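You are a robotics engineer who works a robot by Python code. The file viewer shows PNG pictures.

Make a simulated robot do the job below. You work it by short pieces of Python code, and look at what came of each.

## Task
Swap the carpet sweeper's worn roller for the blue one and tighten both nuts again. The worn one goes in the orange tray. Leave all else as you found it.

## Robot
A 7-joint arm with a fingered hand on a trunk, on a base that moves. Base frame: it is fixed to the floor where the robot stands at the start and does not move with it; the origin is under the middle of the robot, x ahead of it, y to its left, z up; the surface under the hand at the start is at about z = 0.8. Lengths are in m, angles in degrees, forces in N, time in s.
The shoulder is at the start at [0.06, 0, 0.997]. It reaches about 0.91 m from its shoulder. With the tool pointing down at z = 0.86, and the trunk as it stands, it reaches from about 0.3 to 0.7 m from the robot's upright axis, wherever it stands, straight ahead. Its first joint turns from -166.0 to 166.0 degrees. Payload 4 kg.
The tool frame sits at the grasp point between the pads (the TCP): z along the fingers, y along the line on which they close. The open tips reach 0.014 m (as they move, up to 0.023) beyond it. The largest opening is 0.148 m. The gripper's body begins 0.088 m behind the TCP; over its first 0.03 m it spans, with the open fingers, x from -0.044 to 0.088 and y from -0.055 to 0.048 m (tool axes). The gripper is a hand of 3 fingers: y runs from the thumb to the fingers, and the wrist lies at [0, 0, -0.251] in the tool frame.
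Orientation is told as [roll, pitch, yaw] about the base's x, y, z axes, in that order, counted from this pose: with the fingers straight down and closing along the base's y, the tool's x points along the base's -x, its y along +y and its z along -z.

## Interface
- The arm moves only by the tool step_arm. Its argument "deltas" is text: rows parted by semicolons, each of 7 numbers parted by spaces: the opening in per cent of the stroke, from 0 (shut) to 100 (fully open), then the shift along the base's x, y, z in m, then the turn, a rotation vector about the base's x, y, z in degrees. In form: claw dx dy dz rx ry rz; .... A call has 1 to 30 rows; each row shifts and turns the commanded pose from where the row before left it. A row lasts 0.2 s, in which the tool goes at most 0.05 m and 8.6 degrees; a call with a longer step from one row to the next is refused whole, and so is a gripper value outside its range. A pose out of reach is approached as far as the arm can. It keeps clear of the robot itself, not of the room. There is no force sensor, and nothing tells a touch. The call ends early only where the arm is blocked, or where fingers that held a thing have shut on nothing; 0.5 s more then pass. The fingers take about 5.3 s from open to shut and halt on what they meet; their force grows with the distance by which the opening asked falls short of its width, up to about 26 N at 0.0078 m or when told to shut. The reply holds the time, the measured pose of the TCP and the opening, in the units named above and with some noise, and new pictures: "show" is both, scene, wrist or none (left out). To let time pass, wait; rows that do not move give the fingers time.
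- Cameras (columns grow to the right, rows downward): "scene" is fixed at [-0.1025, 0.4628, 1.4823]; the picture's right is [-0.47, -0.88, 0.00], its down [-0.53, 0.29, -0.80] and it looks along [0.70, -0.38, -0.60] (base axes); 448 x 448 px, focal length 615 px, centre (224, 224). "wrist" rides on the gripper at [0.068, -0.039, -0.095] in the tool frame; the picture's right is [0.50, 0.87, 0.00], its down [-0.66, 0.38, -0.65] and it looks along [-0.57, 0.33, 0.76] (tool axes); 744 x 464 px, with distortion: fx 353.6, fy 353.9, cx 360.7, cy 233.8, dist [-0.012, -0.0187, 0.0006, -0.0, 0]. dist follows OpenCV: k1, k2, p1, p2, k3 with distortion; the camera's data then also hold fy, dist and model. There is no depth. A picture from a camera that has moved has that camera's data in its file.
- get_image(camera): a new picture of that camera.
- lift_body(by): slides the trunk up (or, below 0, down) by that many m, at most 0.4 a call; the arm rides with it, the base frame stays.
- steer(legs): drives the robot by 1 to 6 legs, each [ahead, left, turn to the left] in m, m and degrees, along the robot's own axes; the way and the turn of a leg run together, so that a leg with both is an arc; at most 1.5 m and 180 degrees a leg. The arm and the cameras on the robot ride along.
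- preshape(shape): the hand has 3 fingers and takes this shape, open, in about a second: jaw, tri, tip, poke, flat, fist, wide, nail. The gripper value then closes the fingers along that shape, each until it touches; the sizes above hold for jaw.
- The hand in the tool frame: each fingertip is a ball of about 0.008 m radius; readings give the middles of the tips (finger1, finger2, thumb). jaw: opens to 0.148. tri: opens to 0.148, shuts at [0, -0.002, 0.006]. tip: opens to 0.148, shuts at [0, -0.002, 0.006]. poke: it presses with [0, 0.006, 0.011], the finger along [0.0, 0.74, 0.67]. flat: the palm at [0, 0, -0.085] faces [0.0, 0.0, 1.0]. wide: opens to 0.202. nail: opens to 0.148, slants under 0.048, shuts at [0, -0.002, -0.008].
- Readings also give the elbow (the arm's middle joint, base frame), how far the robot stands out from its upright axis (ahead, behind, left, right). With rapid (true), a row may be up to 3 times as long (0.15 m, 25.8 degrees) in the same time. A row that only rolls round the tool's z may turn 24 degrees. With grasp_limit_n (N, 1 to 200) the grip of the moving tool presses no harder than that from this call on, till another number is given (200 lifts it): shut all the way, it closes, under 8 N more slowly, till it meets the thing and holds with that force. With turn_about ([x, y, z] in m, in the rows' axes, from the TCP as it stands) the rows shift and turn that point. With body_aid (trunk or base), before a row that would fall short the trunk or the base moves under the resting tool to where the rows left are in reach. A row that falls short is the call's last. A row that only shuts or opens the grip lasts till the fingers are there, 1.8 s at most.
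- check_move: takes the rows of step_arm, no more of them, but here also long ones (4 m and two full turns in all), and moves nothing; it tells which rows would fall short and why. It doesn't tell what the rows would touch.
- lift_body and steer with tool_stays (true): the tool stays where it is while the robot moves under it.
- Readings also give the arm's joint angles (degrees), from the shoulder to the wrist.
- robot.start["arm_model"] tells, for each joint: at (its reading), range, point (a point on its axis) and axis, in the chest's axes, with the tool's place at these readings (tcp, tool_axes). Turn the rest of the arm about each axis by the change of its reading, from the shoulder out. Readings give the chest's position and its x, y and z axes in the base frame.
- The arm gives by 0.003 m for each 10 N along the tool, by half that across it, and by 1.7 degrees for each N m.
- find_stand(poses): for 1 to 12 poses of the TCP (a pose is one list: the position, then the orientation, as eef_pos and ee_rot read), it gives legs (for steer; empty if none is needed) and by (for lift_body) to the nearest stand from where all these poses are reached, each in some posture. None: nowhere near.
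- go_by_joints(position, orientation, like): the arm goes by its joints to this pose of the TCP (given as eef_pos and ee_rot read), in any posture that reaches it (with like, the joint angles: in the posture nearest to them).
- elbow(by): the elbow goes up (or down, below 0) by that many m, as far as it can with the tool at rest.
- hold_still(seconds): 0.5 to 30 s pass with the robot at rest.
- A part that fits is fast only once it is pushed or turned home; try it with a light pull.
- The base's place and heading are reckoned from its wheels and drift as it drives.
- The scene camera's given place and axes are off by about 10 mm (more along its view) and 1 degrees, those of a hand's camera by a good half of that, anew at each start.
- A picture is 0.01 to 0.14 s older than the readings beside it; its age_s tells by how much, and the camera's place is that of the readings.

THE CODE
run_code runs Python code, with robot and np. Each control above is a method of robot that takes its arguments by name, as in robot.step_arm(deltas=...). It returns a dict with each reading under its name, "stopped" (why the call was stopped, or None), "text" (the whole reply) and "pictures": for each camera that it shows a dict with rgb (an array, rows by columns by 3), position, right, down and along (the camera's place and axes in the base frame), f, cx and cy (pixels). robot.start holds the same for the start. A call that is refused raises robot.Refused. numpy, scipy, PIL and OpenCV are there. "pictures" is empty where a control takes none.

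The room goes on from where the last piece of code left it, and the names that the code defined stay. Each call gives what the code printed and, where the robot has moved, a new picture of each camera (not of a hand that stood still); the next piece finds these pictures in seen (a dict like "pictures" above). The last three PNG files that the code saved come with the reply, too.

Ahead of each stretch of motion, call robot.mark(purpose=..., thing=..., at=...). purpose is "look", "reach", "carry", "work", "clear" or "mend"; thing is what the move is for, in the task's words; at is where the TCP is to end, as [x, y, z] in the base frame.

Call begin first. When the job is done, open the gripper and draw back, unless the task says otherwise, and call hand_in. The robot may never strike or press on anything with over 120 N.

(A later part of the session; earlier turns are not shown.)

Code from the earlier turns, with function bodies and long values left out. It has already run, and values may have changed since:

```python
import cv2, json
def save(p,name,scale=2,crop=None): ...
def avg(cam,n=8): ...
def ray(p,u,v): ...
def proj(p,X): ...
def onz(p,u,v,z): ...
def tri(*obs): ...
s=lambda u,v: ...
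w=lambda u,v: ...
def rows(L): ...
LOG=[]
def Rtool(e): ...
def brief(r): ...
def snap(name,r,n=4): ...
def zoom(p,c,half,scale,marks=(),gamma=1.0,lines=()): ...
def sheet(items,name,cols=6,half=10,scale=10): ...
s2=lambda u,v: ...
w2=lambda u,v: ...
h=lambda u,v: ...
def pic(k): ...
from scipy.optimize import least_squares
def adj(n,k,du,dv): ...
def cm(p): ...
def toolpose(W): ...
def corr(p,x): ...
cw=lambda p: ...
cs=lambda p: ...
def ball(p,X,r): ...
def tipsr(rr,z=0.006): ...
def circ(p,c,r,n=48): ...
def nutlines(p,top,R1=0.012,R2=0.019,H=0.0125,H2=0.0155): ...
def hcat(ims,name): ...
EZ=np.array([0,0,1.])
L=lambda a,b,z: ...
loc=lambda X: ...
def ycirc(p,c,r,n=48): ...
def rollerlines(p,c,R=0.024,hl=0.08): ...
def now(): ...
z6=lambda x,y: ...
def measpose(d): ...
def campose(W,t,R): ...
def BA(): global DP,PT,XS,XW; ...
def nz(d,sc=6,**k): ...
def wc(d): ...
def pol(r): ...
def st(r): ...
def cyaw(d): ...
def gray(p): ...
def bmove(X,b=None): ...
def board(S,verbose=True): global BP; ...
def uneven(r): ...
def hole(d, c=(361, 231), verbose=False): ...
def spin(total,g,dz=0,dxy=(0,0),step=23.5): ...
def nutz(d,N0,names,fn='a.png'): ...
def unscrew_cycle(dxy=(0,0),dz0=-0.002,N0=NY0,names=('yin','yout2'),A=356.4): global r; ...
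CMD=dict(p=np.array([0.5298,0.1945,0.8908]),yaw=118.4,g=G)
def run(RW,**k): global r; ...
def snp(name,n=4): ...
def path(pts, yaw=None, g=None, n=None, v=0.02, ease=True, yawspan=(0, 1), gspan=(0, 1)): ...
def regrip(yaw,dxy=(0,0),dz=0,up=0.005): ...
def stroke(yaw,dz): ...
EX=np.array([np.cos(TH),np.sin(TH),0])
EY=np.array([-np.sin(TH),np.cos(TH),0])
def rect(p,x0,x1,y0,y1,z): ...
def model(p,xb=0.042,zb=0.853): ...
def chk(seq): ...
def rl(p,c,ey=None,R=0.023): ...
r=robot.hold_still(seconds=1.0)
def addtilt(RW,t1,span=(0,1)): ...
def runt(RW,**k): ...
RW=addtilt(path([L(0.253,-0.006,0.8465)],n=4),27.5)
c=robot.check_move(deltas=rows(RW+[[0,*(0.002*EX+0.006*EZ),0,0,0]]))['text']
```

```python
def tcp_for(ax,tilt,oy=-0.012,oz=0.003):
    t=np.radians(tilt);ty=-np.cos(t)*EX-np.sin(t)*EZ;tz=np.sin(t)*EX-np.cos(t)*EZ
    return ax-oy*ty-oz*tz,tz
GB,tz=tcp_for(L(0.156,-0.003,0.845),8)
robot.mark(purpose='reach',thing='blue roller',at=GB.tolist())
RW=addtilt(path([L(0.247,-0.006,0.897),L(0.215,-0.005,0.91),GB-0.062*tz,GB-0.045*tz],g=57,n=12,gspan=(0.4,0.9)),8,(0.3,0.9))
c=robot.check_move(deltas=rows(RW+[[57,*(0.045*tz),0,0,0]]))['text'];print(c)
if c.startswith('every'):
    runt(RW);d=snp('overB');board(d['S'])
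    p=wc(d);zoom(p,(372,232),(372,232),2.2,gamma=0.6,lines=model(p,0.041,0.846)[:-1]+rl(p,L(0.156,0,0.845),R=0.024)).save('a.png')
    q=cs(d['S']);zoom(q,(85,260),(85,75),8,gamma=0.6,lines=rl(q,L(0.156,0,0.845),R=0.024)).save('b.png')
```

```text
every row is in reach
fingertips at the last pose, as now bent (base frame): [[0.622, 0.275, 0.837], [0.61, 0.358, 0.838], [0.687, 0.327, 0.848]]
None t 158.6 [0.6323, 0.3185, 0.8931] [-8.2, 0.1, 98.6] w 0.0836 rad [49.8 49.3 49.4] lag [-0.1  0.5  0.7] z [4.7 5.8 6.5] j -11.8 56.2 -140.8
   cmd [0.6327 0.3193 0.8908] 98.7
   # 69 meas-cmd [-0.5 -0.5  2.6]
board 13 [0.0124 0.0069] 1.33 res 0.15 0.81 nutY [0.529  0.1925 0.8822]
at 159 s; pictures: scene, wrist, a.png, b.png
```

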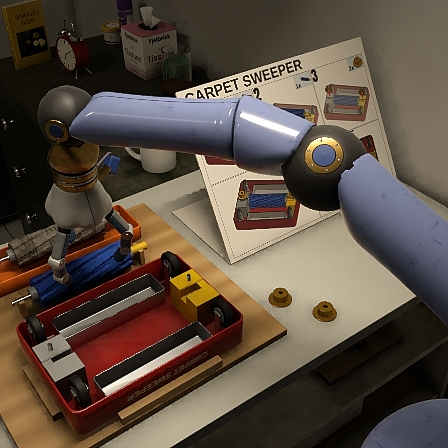

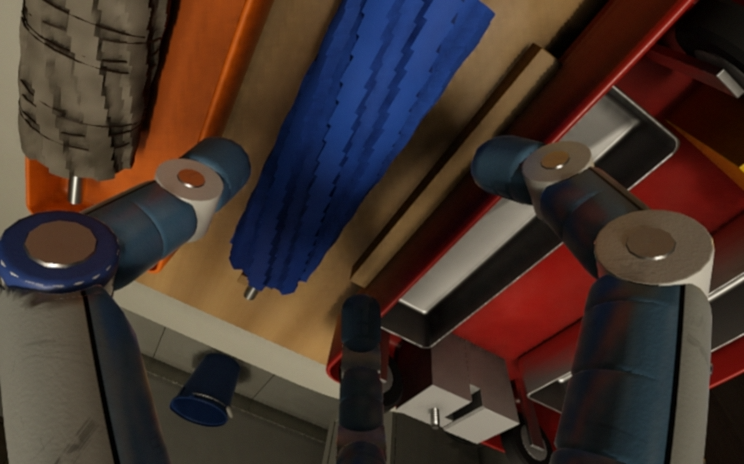

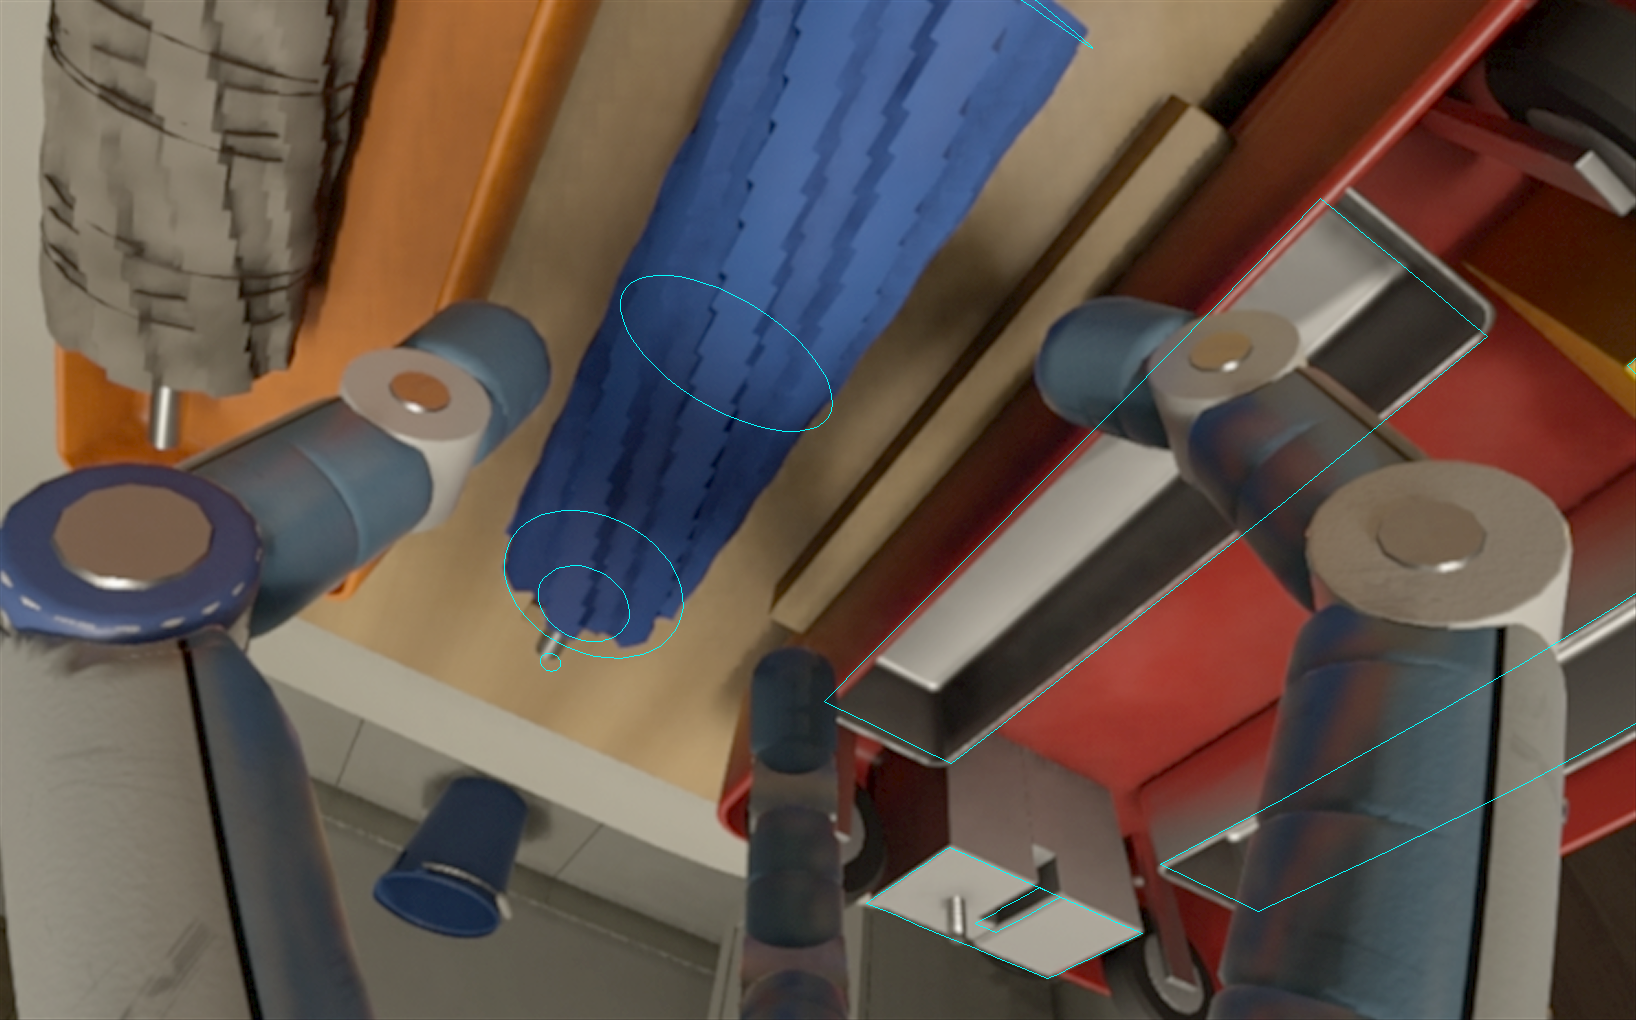

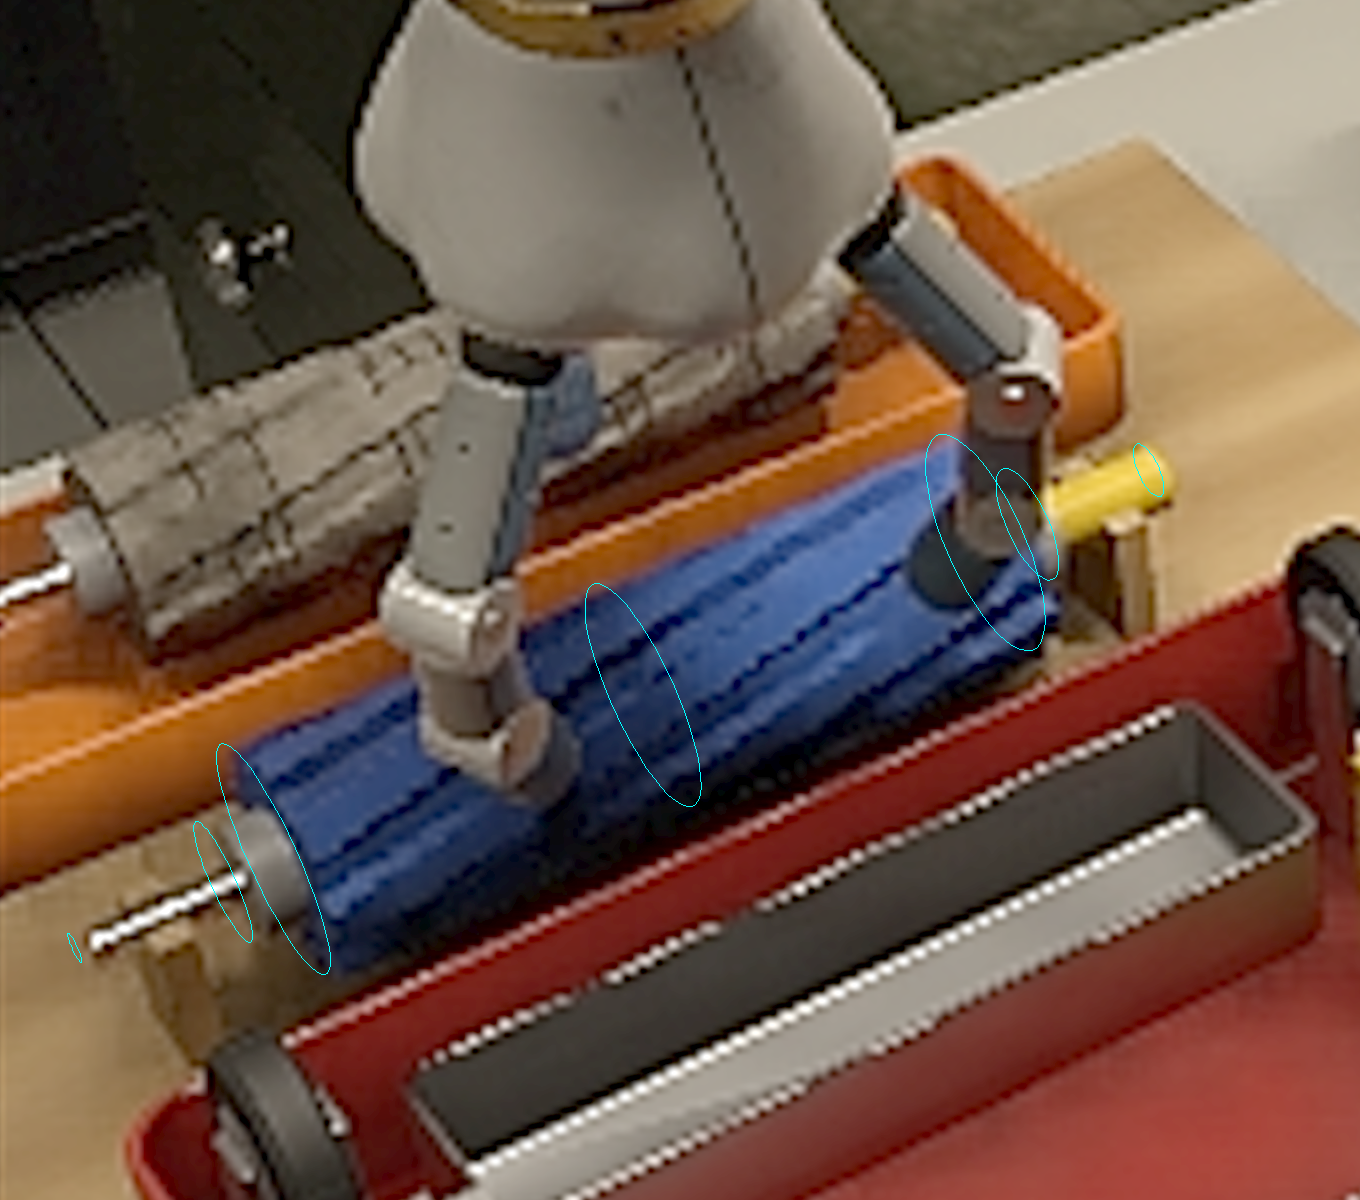

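```python
runt(path([GB-0.002*EY-0.002*EZ],n=4));d=snp('atB');board(d['S'])
runt([[34,0,0,0,0,0,0],[34,0,0,0,0,0,0]],grasp_limit_n=8);print(r['fingertips'])
d=snp('gripB');board(d['S'])
q=cs(d['S']);zoom(q,(85,260),(85,75),8,gamma=0.6).save('b.png')
```

```text
None t 159.8 [0.6409, 0.318, 0.8451] [-8.2, 0.1, 98.6] w 0.0836 rad [49.8 49.3 49.4] lag [-0.1  0.5  0.7] z [4.7 5.8 6.5] j -11.4 54.4 -140.1
   cmd [0.6392 0.3182 0.8443] 98.7
   # 70 meas-cmd [1.5 0.2 1.1]
board 15 [0.0126 0.007 ] 1.38 res 0.15 0.83 nutY [0.5292 0.1926 0.8822]
None t 161.3 [0.6417, 0.3181, 0.8457] [-8.2, 0.1, 98.6] w 0.0611 rad [32.6 31.8 41.5] lag [ 1.  -0.5 -0.2] z [3.5 3.3 6.6] j -11.4 54.4 -140.1
   cmd [0.6392 0.3182 0.8443] 98.7
[[0.0277, 0.0172, 0.0035], [-0.0273, 0.0163, 0.0033], [-0.0002, -0.0415, 0.0066]]
   # 71 meas-cmd [2.2 0.1 1.5]
board 15 [0.0126 0.0071] 1.39 res 0.13 0.78 nutY [0.5292 0.1927 0.8822]
at 161 s; pictures: scene, wrist, b.png
```

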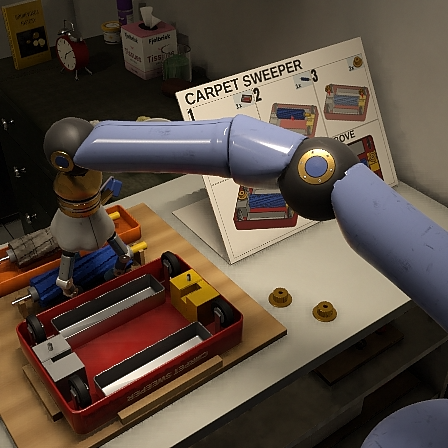

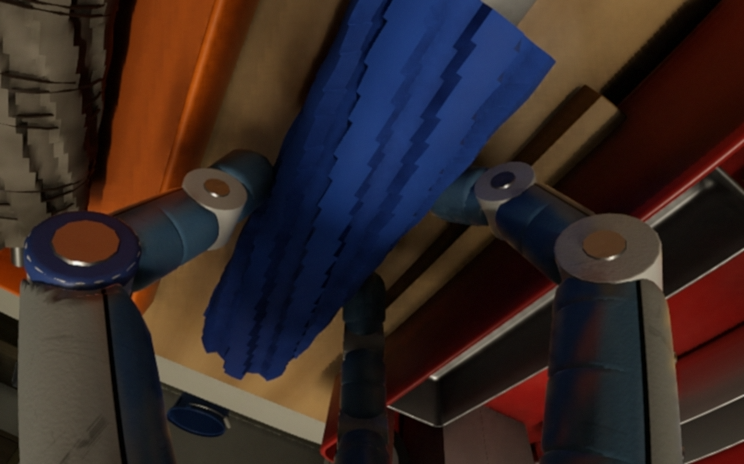

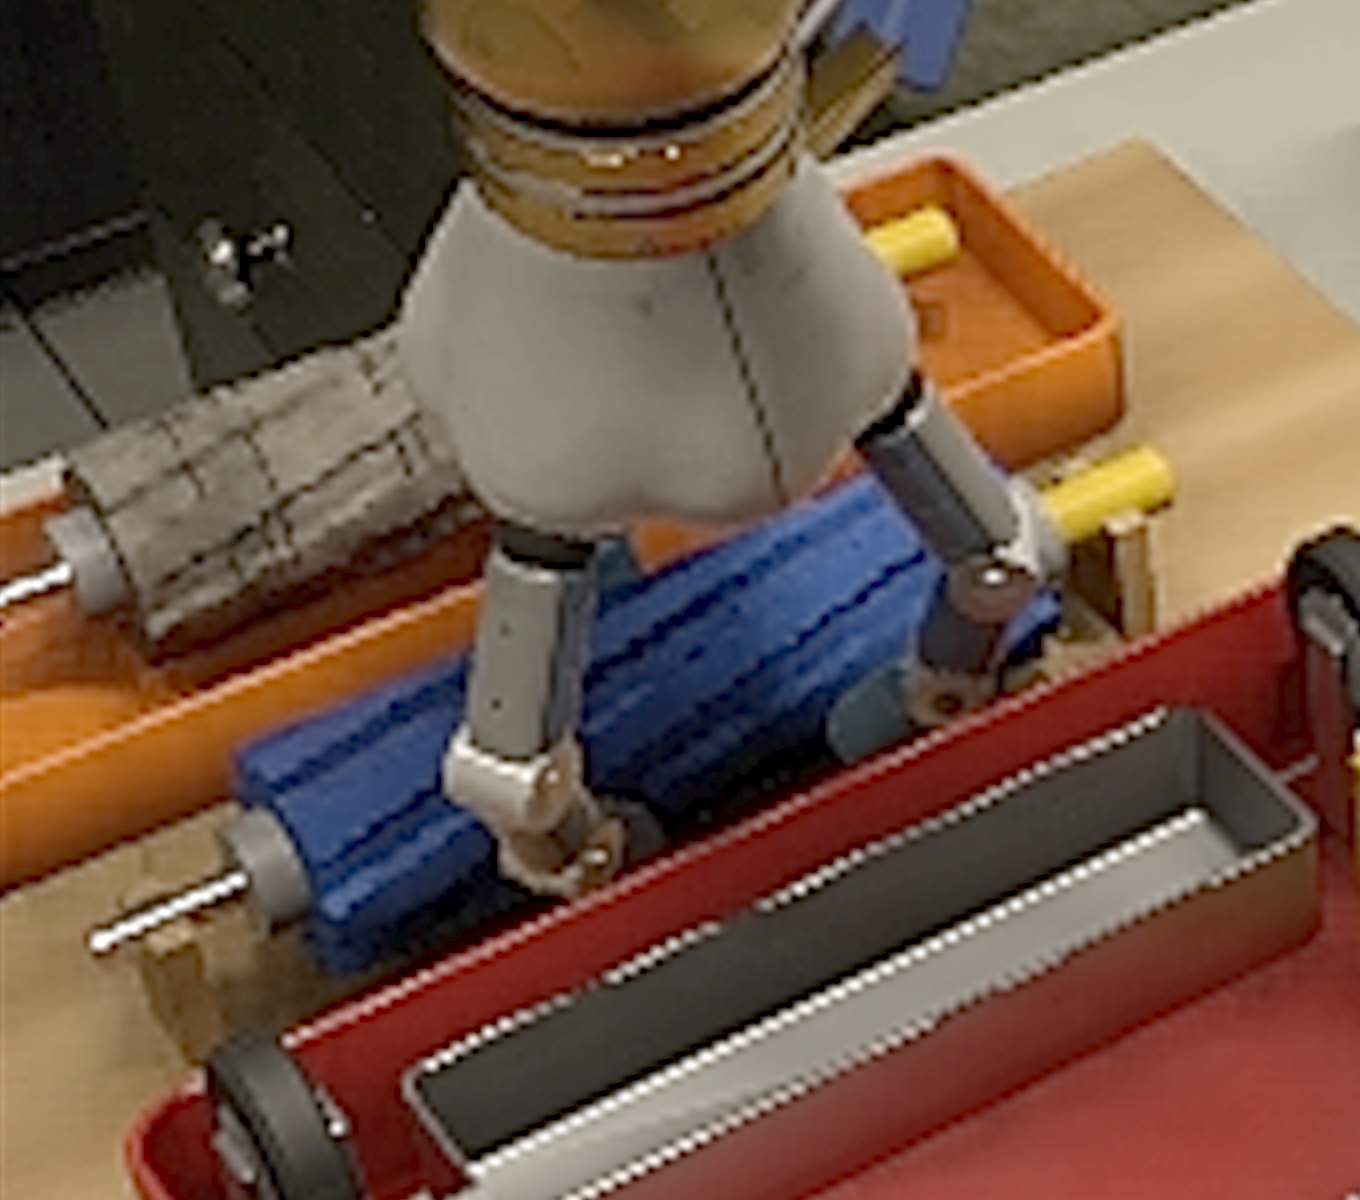

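```python
HOV=L(-0.0135,-0.002,0.8815)
robot.mark(purpose='carry',thing='blue roller',at=L(-0.0135,-0.002,0.861).tolist())
runt([[34,0.0005,0,0.003,0,0,0],[34,0,0,0.005,0,0,0],[34,0,0,0.008,0,0,0]]);print(r['fingertips'])
d=snp('liftB');board(d['S'])
T=np.array(r['fingertips'])
zoom(d['S'],(85,260),(85,75),6,gamma=0.6).save('a.png')
diff=np.abs(LOG[-1]['W']['rgb'][330:385,200:300,2].astype(float)-LOG[-2]['W']['rgb'][330:385,200:300,2]).mean();print(diff)
def bluemask(W):
    a=W['rgb'].astype(float);return (a[...,2]>1.6*a[...,1])&(a[...,2]>2*a[...,0])&(a[...,2]>25)
m1,m0=bluemask(LOG[-1]['W'])[:385,195:600],bluemask(LOG[-2]['W'])[:385,195:600];iou=(m1&m0).sum()/(m1|m0).sum();print(iou)
if not r['stopped'] and T[0,0]>0.012 and T[1,0]<-0.012 and iou>0.85:
    runt(addtilt(path([L(0.141,-0.005,0.918),L(0.09,-0.004,0.92),L(-0.0135,-0.002,0.92),HOV],n=16),0,(0.3,0.8)));print(r['fingertips'])
    d=snp('hovB',8);board(d['S'])
    t,R=measpose(d);ax=t+R@np.array([-0.0023,-0.0135,0.002]);print(loc(ax))
    q=cs(d['S']);zoom(q,(125,315),(100,70),7.5,gamma=0.6,lines=model(q,0.041,0.846)[:-1]+rl(q,ax,R=0.024)).save('b.png')
    p=wc(d);zoom(p,(372,232),(372,232),2.2,gamma=0.6,lines=model(p,0.041,0.846)[:-1]+rl(p,ax,R=0.024)).save('c.png')
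```

```text
None t 162.4 [0.6404, 0.3181, 0.8613] [-8.2, 0.1, 98.6] w 0.0588 rad [33.1 32.6 39.9] lag [ 2.6 -2.9  0.1] z [5.3 5.  6. ] j -11.9 54.6 -141.0
   cmd [0.6397 0.3182 0.8603] 98.7
[[0.0274, 0.0188, 0.0053], [-0.0268, 0.0188, 0.005], [0.0001, -0.0399, 0.006]]
   # 72 meas-cmd [0.3 0.7 2. ]
board 15 [0.0127 0.007 ] 1.4 res 0.12 0.78 nutY [0.5293 0.1927 0.8822]
14.707818181818181
0.8869053933231296
None t 166.1 [0.4829, 0.2966, 0.883] [0.3, 0.0, 98.4] w 0.059 rad [33.6 32.4 39.9] lag [ 1.8 -2.2  0.1] z [5.3 5.  6. ] j 3.0 63.8 -122.7
   cmd [0.4833 0.2974 0.8815] 98.7
[[0.0282, 0.0184, 0.0053], [-0.027, 0.0181, 0.005], [0.0001, -0.0399, 0.006]]
   # 73 meas-cmd [-0.4 -0.1  1.6]
board 16 [0.0124 0.007 ] 1.34 res 0.11 0.77 nutY [0.529  0.1926 0.8822]
[-4.00e-04  2.00e-04  8.81e-01]
at 166 s; pictures: scene, wrist, a.png, b.png, c.png
```

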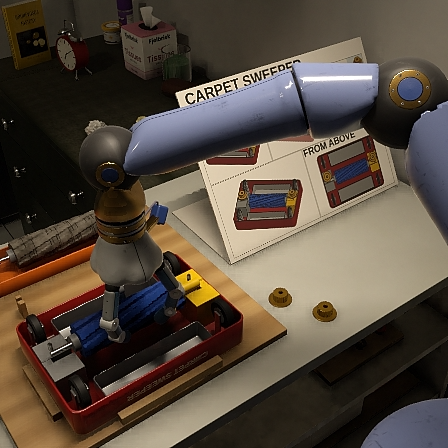

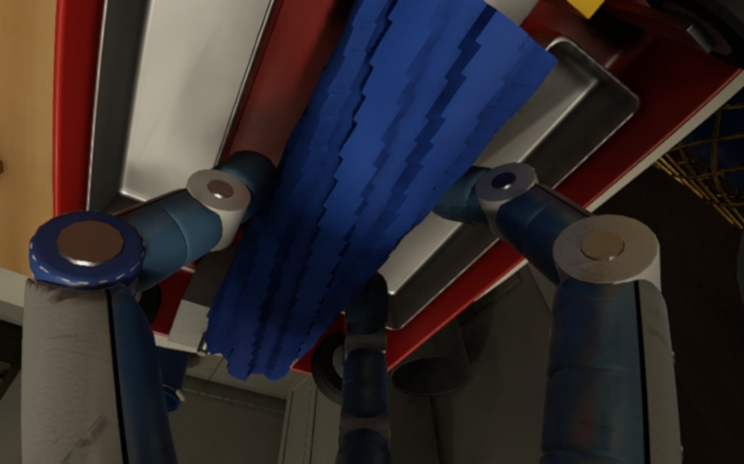

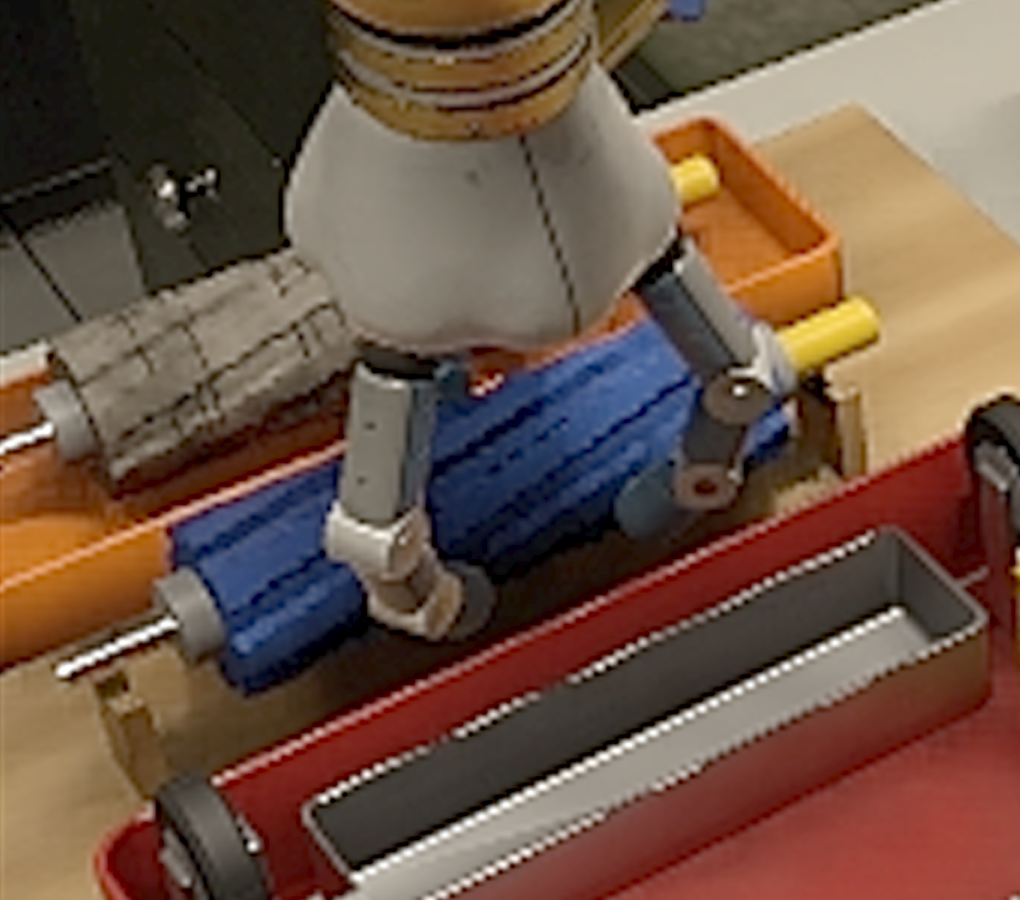

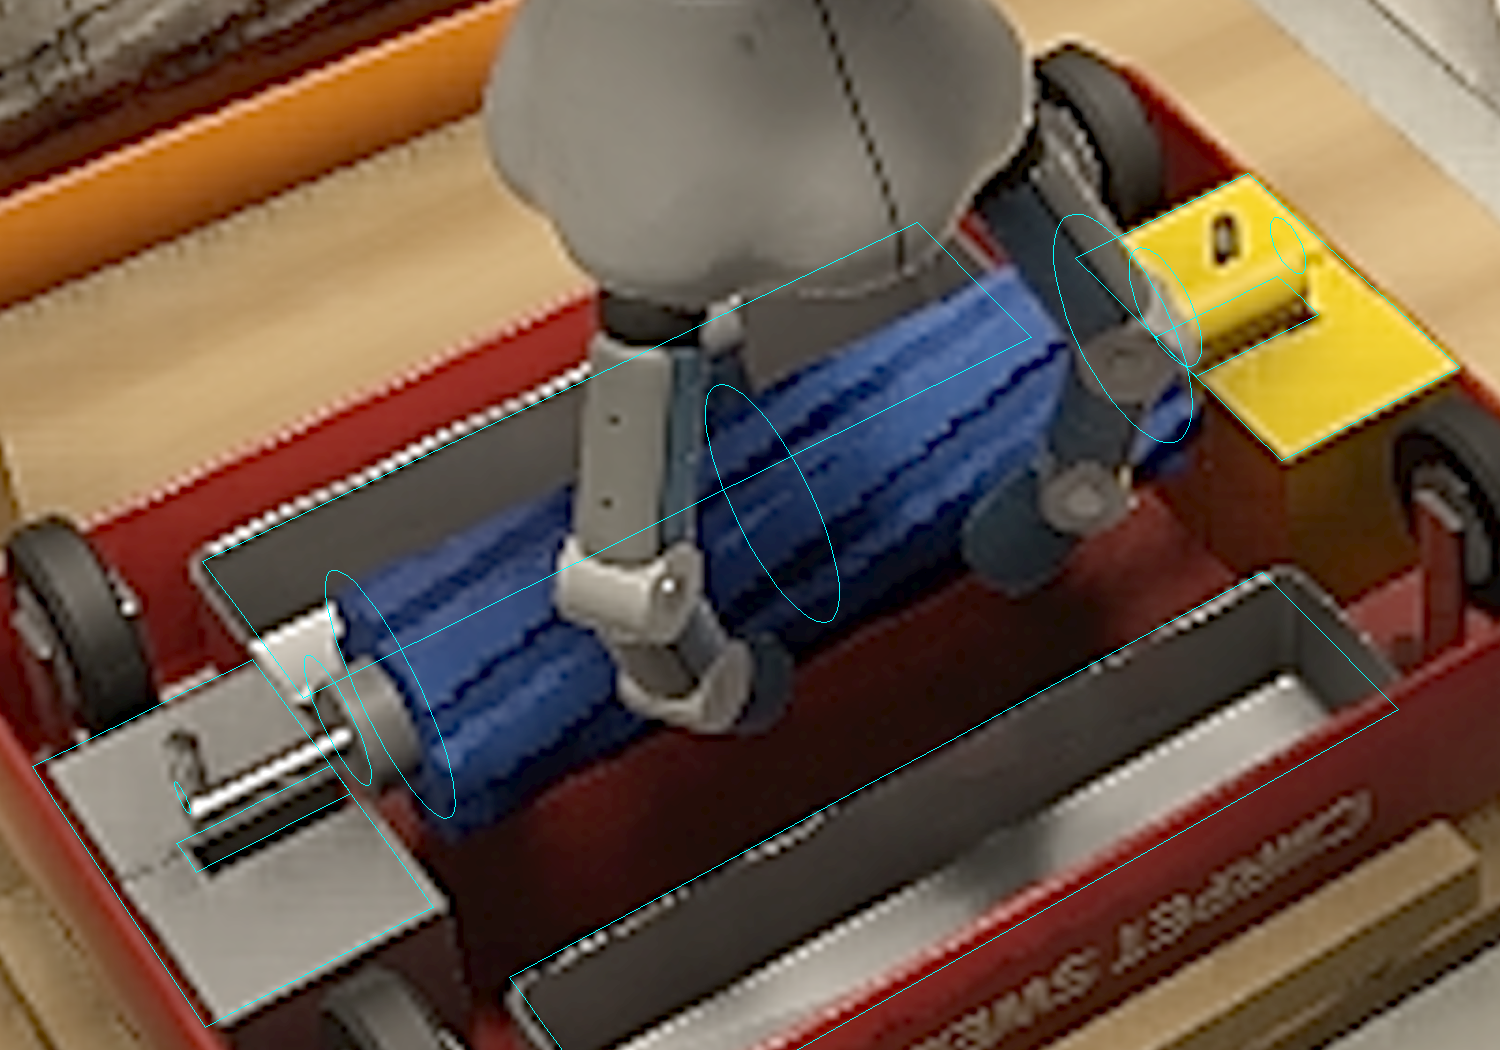

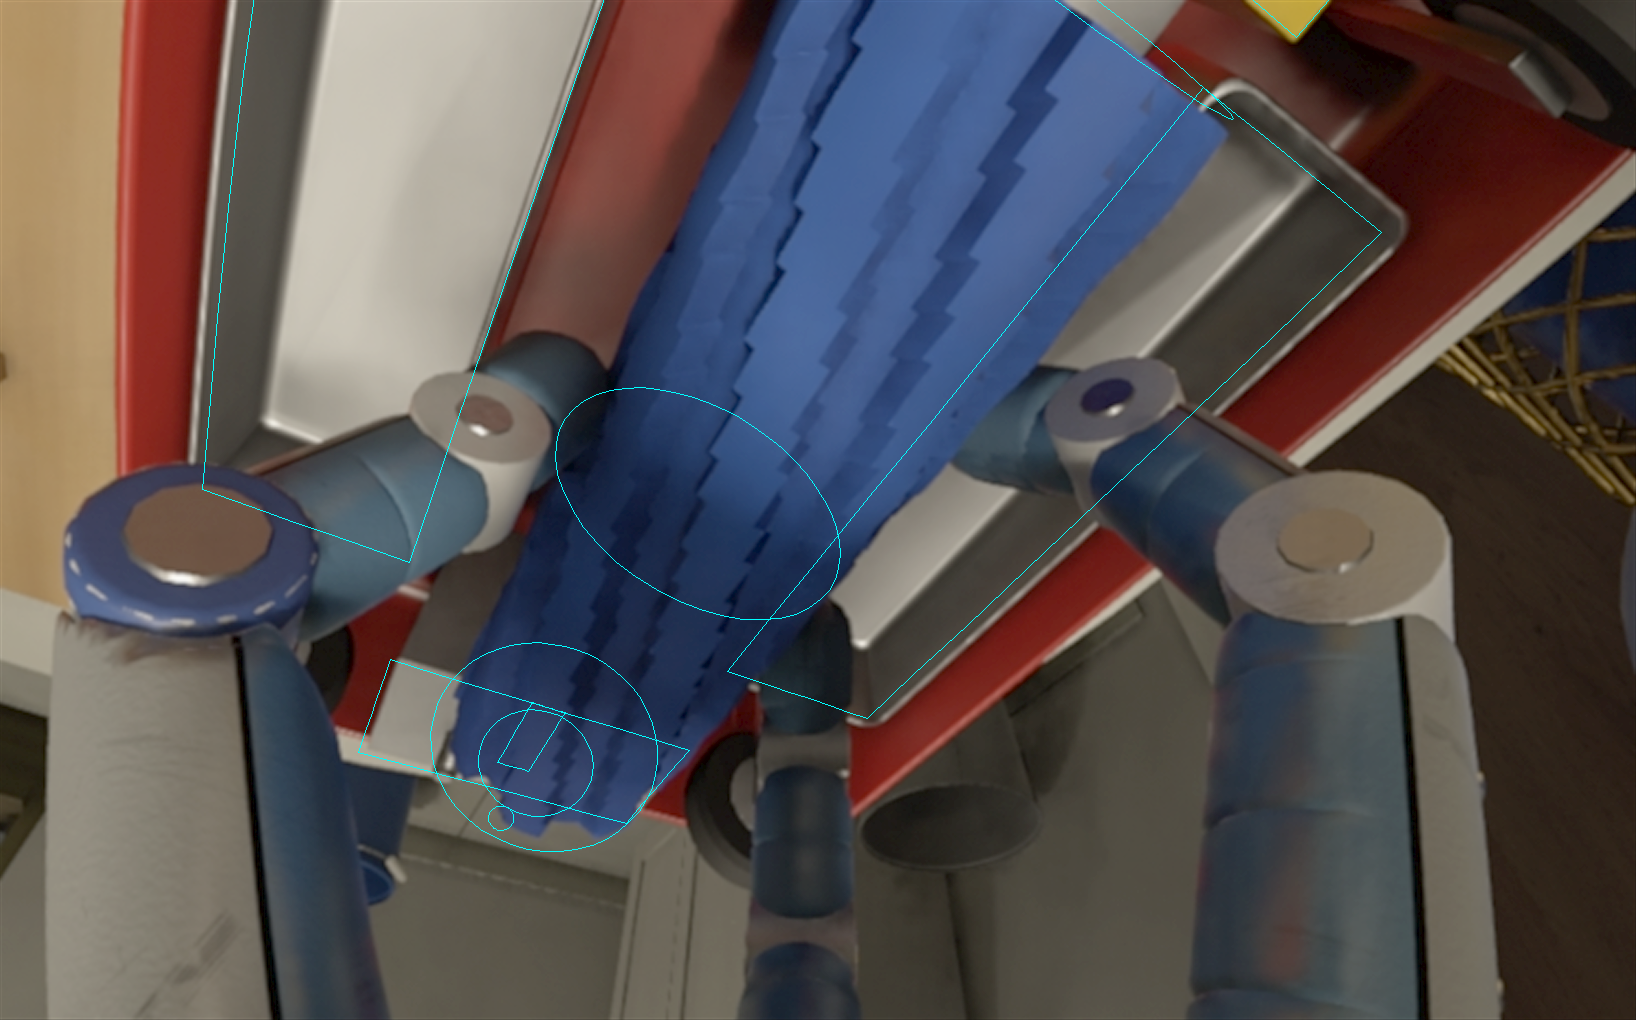

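```python
d=LOG[73];p=wc(d);m=bluemask(d['W']).astype(np.uint8)
a=d['W']['rgb'].astype(float);m=((a[...,2]>1.5*a[...,1])&(a[...,2]>1.9*a[...,0])&(a[...,2]>12)).astype(np.uint8)
m=cv2.morphologyEx(m,cv2.MORPH_CLOSE,np.ones((5,5),np.uint8));n_,lab=cv2.connectedComponents(m);m=lab==lab[150,370]
E=[]
for v in list(range(5,150,3))+list(range(215,320,3)): E.append((np.where(m[v])[0].min()-.5,v))
for v in range(70,365,3): E.append((np.where(m[v])[0].max()+.5,v))
RAYS=[ray(p,*e) for e in E]
def dist(c,ey):
    out=[]
    for o,dv in RAYS:
        n=np.cross(dv,ey);n/=np.linalg.norm(n);out.append(abs((c-o)@n))
    return np.array(out)
for z,pt in [(0.879,0),(0.881,0),(0.881,0.01),(0.883,0)]:
    o=least_squares(lambda x:(dist(L(x[0],0,z),EY+x[1]*EX+pt*EZ)-x[2])*1000,[0,0,0.023],x_scale=0.001)
    print(z,pt,o.x.round(4),o.fun.std().round(2))
q=cs(d['S']);e=LOG[69]['S']
cG=proj(q,L(0,0.1,0.872))[0].round();cY=proj(q,L(0,-0.1,0.872))[0].round();print(cG,cY)
ax=L(-0.003,0,0.881)
hcat([zoom(q,cG,22,18,gamma=0.7,lines=model(q)[:-1]+rl(q,ax)),zoom(q,cY,22,18,gamma=1.3,lines=model(q)[:-1]+rl(q,ax))],'a.png')
hcat([zoom(e,cG,22,18,gamma=0.7,lines=model(q)[:-1]),zoom(e,cY,22,18,gamma=1.3,lines=model(q)[:-1])],'b.png')
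e=LOG[65]['S']
hcat([zoom(e,cG,22,18,gamma=0.7,lines=rl(q,ax)),zoom(e,cY,22,18,gamma=1.3,lines=rl(q,ax))],'c.png')
for y in (0.116,-0.116): print([(proj(q,L(0,y,0.88)+0.001*v)[0]-proj(q,L(0,y,0.88))[0]).round(3)*18 for v in (EX,EY,EZ)])
```

```text
0.879 0 [-0.0026  0.0076  0.0236] 0.48
0.881 0 [-0.0019  0.0076  0.0231] 0.47
0.881 0.01 [-0.002   0.0105  0.0231] 0.5
0.883 0 [-0.0013  0.0076  0.0226] 0.46
[ 62. 350.] [188. 287.]
[array([-5.886, -8.496]), array([-13.032,   6.516]), array([-2.466, -9.396])]
[array([-7.038, -6.516]), array([-10.026,   5.004]), array([-0.396, -9.126])]
at 166 s; pictures: a.png, b.png, c.png
```

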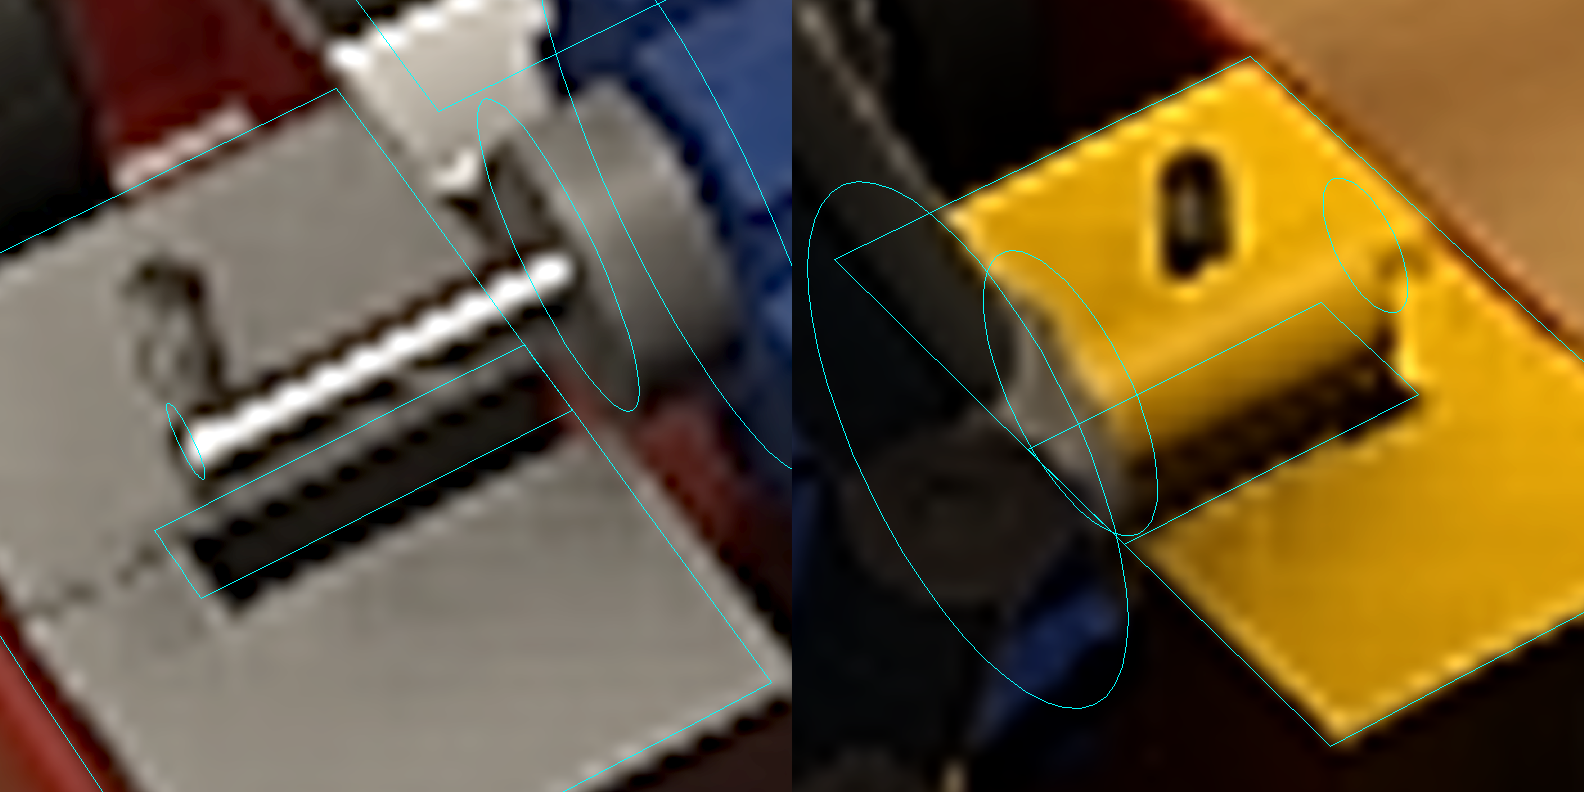

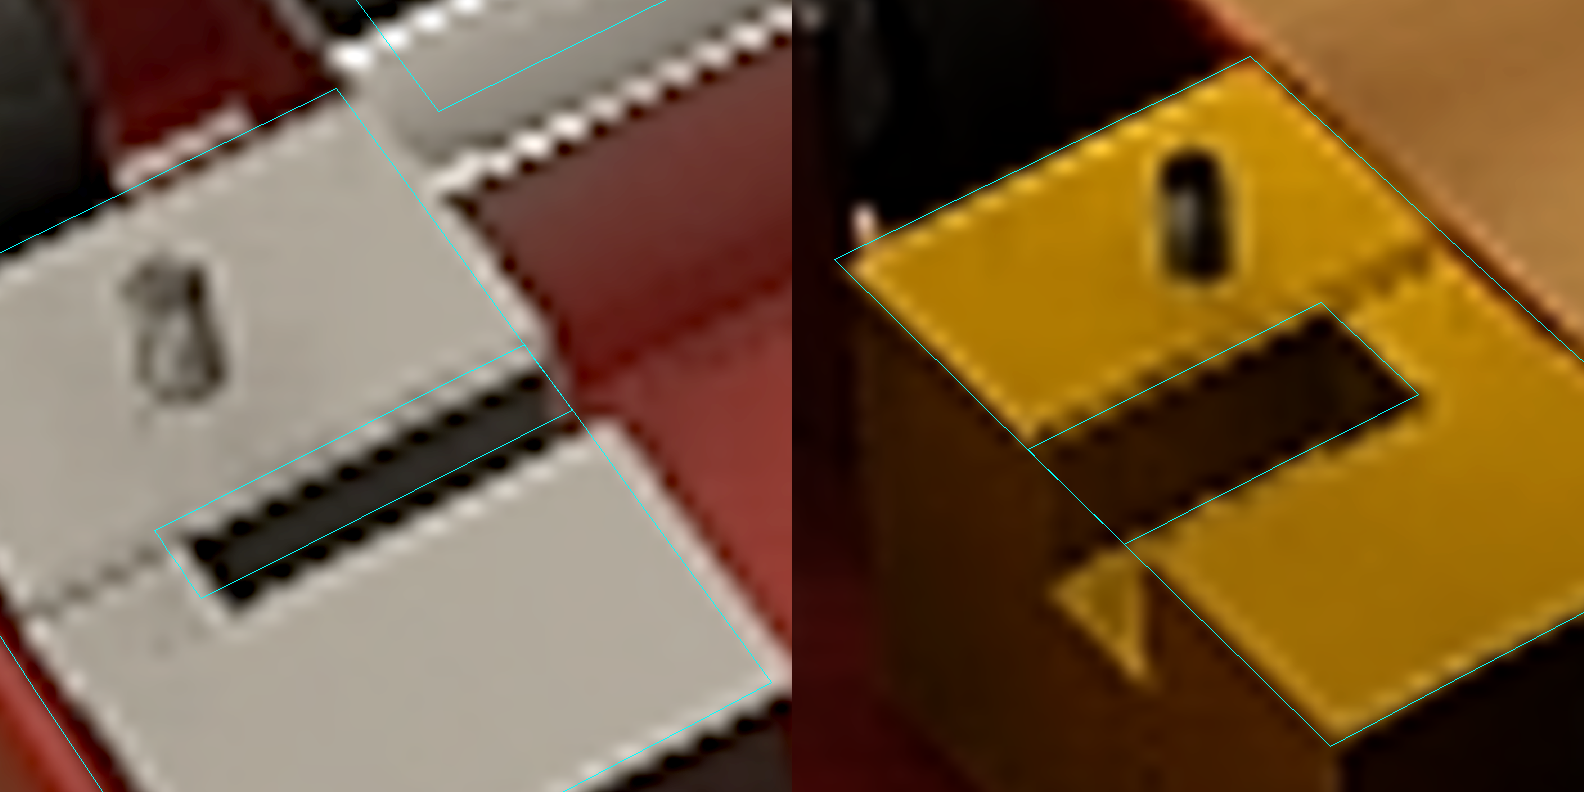

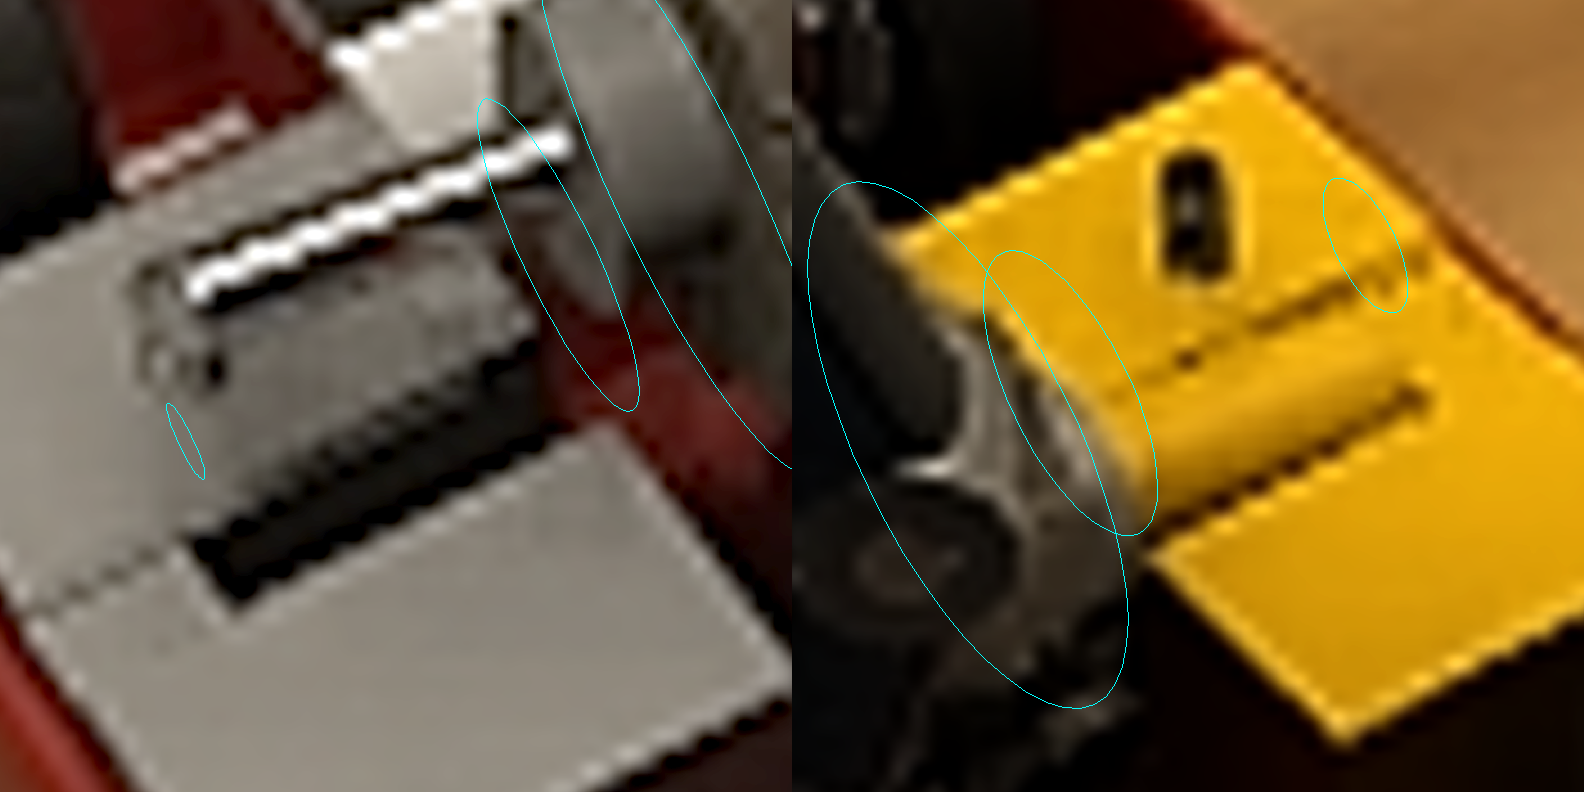

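```python
run([[34,*(0.0019*EX-0.0014*EY),0,0,0.4],[34,0,0,-0.003,0,0,0],[34,0,0,-0.003,0,0,0]]);print(r['fingertips'])
d=snp('mouthB',8);board(d['S'])
def bluefit(d,z):
    global RAYS
    p=wc(d);a=d['W']['rgb'].astype(float);m=((a[...,2]>1.5*a[...,1])&(a[...,2]>1.9*a[...,0])&(a[...,2]>12)).astype(np.uint8)
    m=cv2.morphologyEx(m,cv2.MORPH_CLOSE,np.ones((5,5),np.uint8));n_,lab=cv2.connectedComponents(m);m=lab==lab[150,370]
    E=[(np.where(m[v])[0].min()-.5,v) for v in list(range(5,150,3))+list(range(215,320,3))]+[(np.where(m[v])[0].max()+.5,v) for v in range(70,360,3)]
    RAYS=[ray(p,*e) for e in E]
    o=least_squares(lambda x:(dist(L(x[0],0,z),EY+x[1]*EX+0.007*EZ)-x[2])*1000,[0,0,0.023],x_scale=0.001);print('fit',o.x.round(4))
bluefit(d,0.874)
def ends(d,fn): hcat([zoom(d['S'],cG,22,18,gamma=0.7),zoom(d['S'],cY,22,18,gamma=1.3)],fn)
ends(d,'a.png')
p=wc(d);zoom(p,(372,232),(372,232),2.2,gamma=0.6,lines=model(p,0.041,0.846)[:-1]).save('c.png')
```

```text
None t 167.1 [0.4865, 0.2965, 0.8772] [0.3, 0.2, 98.9] w 0.0592 rad [33.2 32.4 39.9] lag [ 2.7 -2.2  0.1] z [5.2 5.  6. ] j 2.9 63.4 -123.4
   cmd [0.4854 0.2963 0.8755] 99.1
[[0.0274, 0.0189, 0.0052], [-0.027, 0.0181, 0.005], [0.0001, -0.0399, 0.006]]
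   # 74 meas-cmd [0.8 0.8 2.6]
board 16 [0.0125 0.007 ] 1.37 res 0.13 0.73 nutY [0.5291 0.1927 0.8822]
fit [0.0003 0.0049 0.0237]
at 167 s; pictures: scene, wrist, a.png, c.png
```

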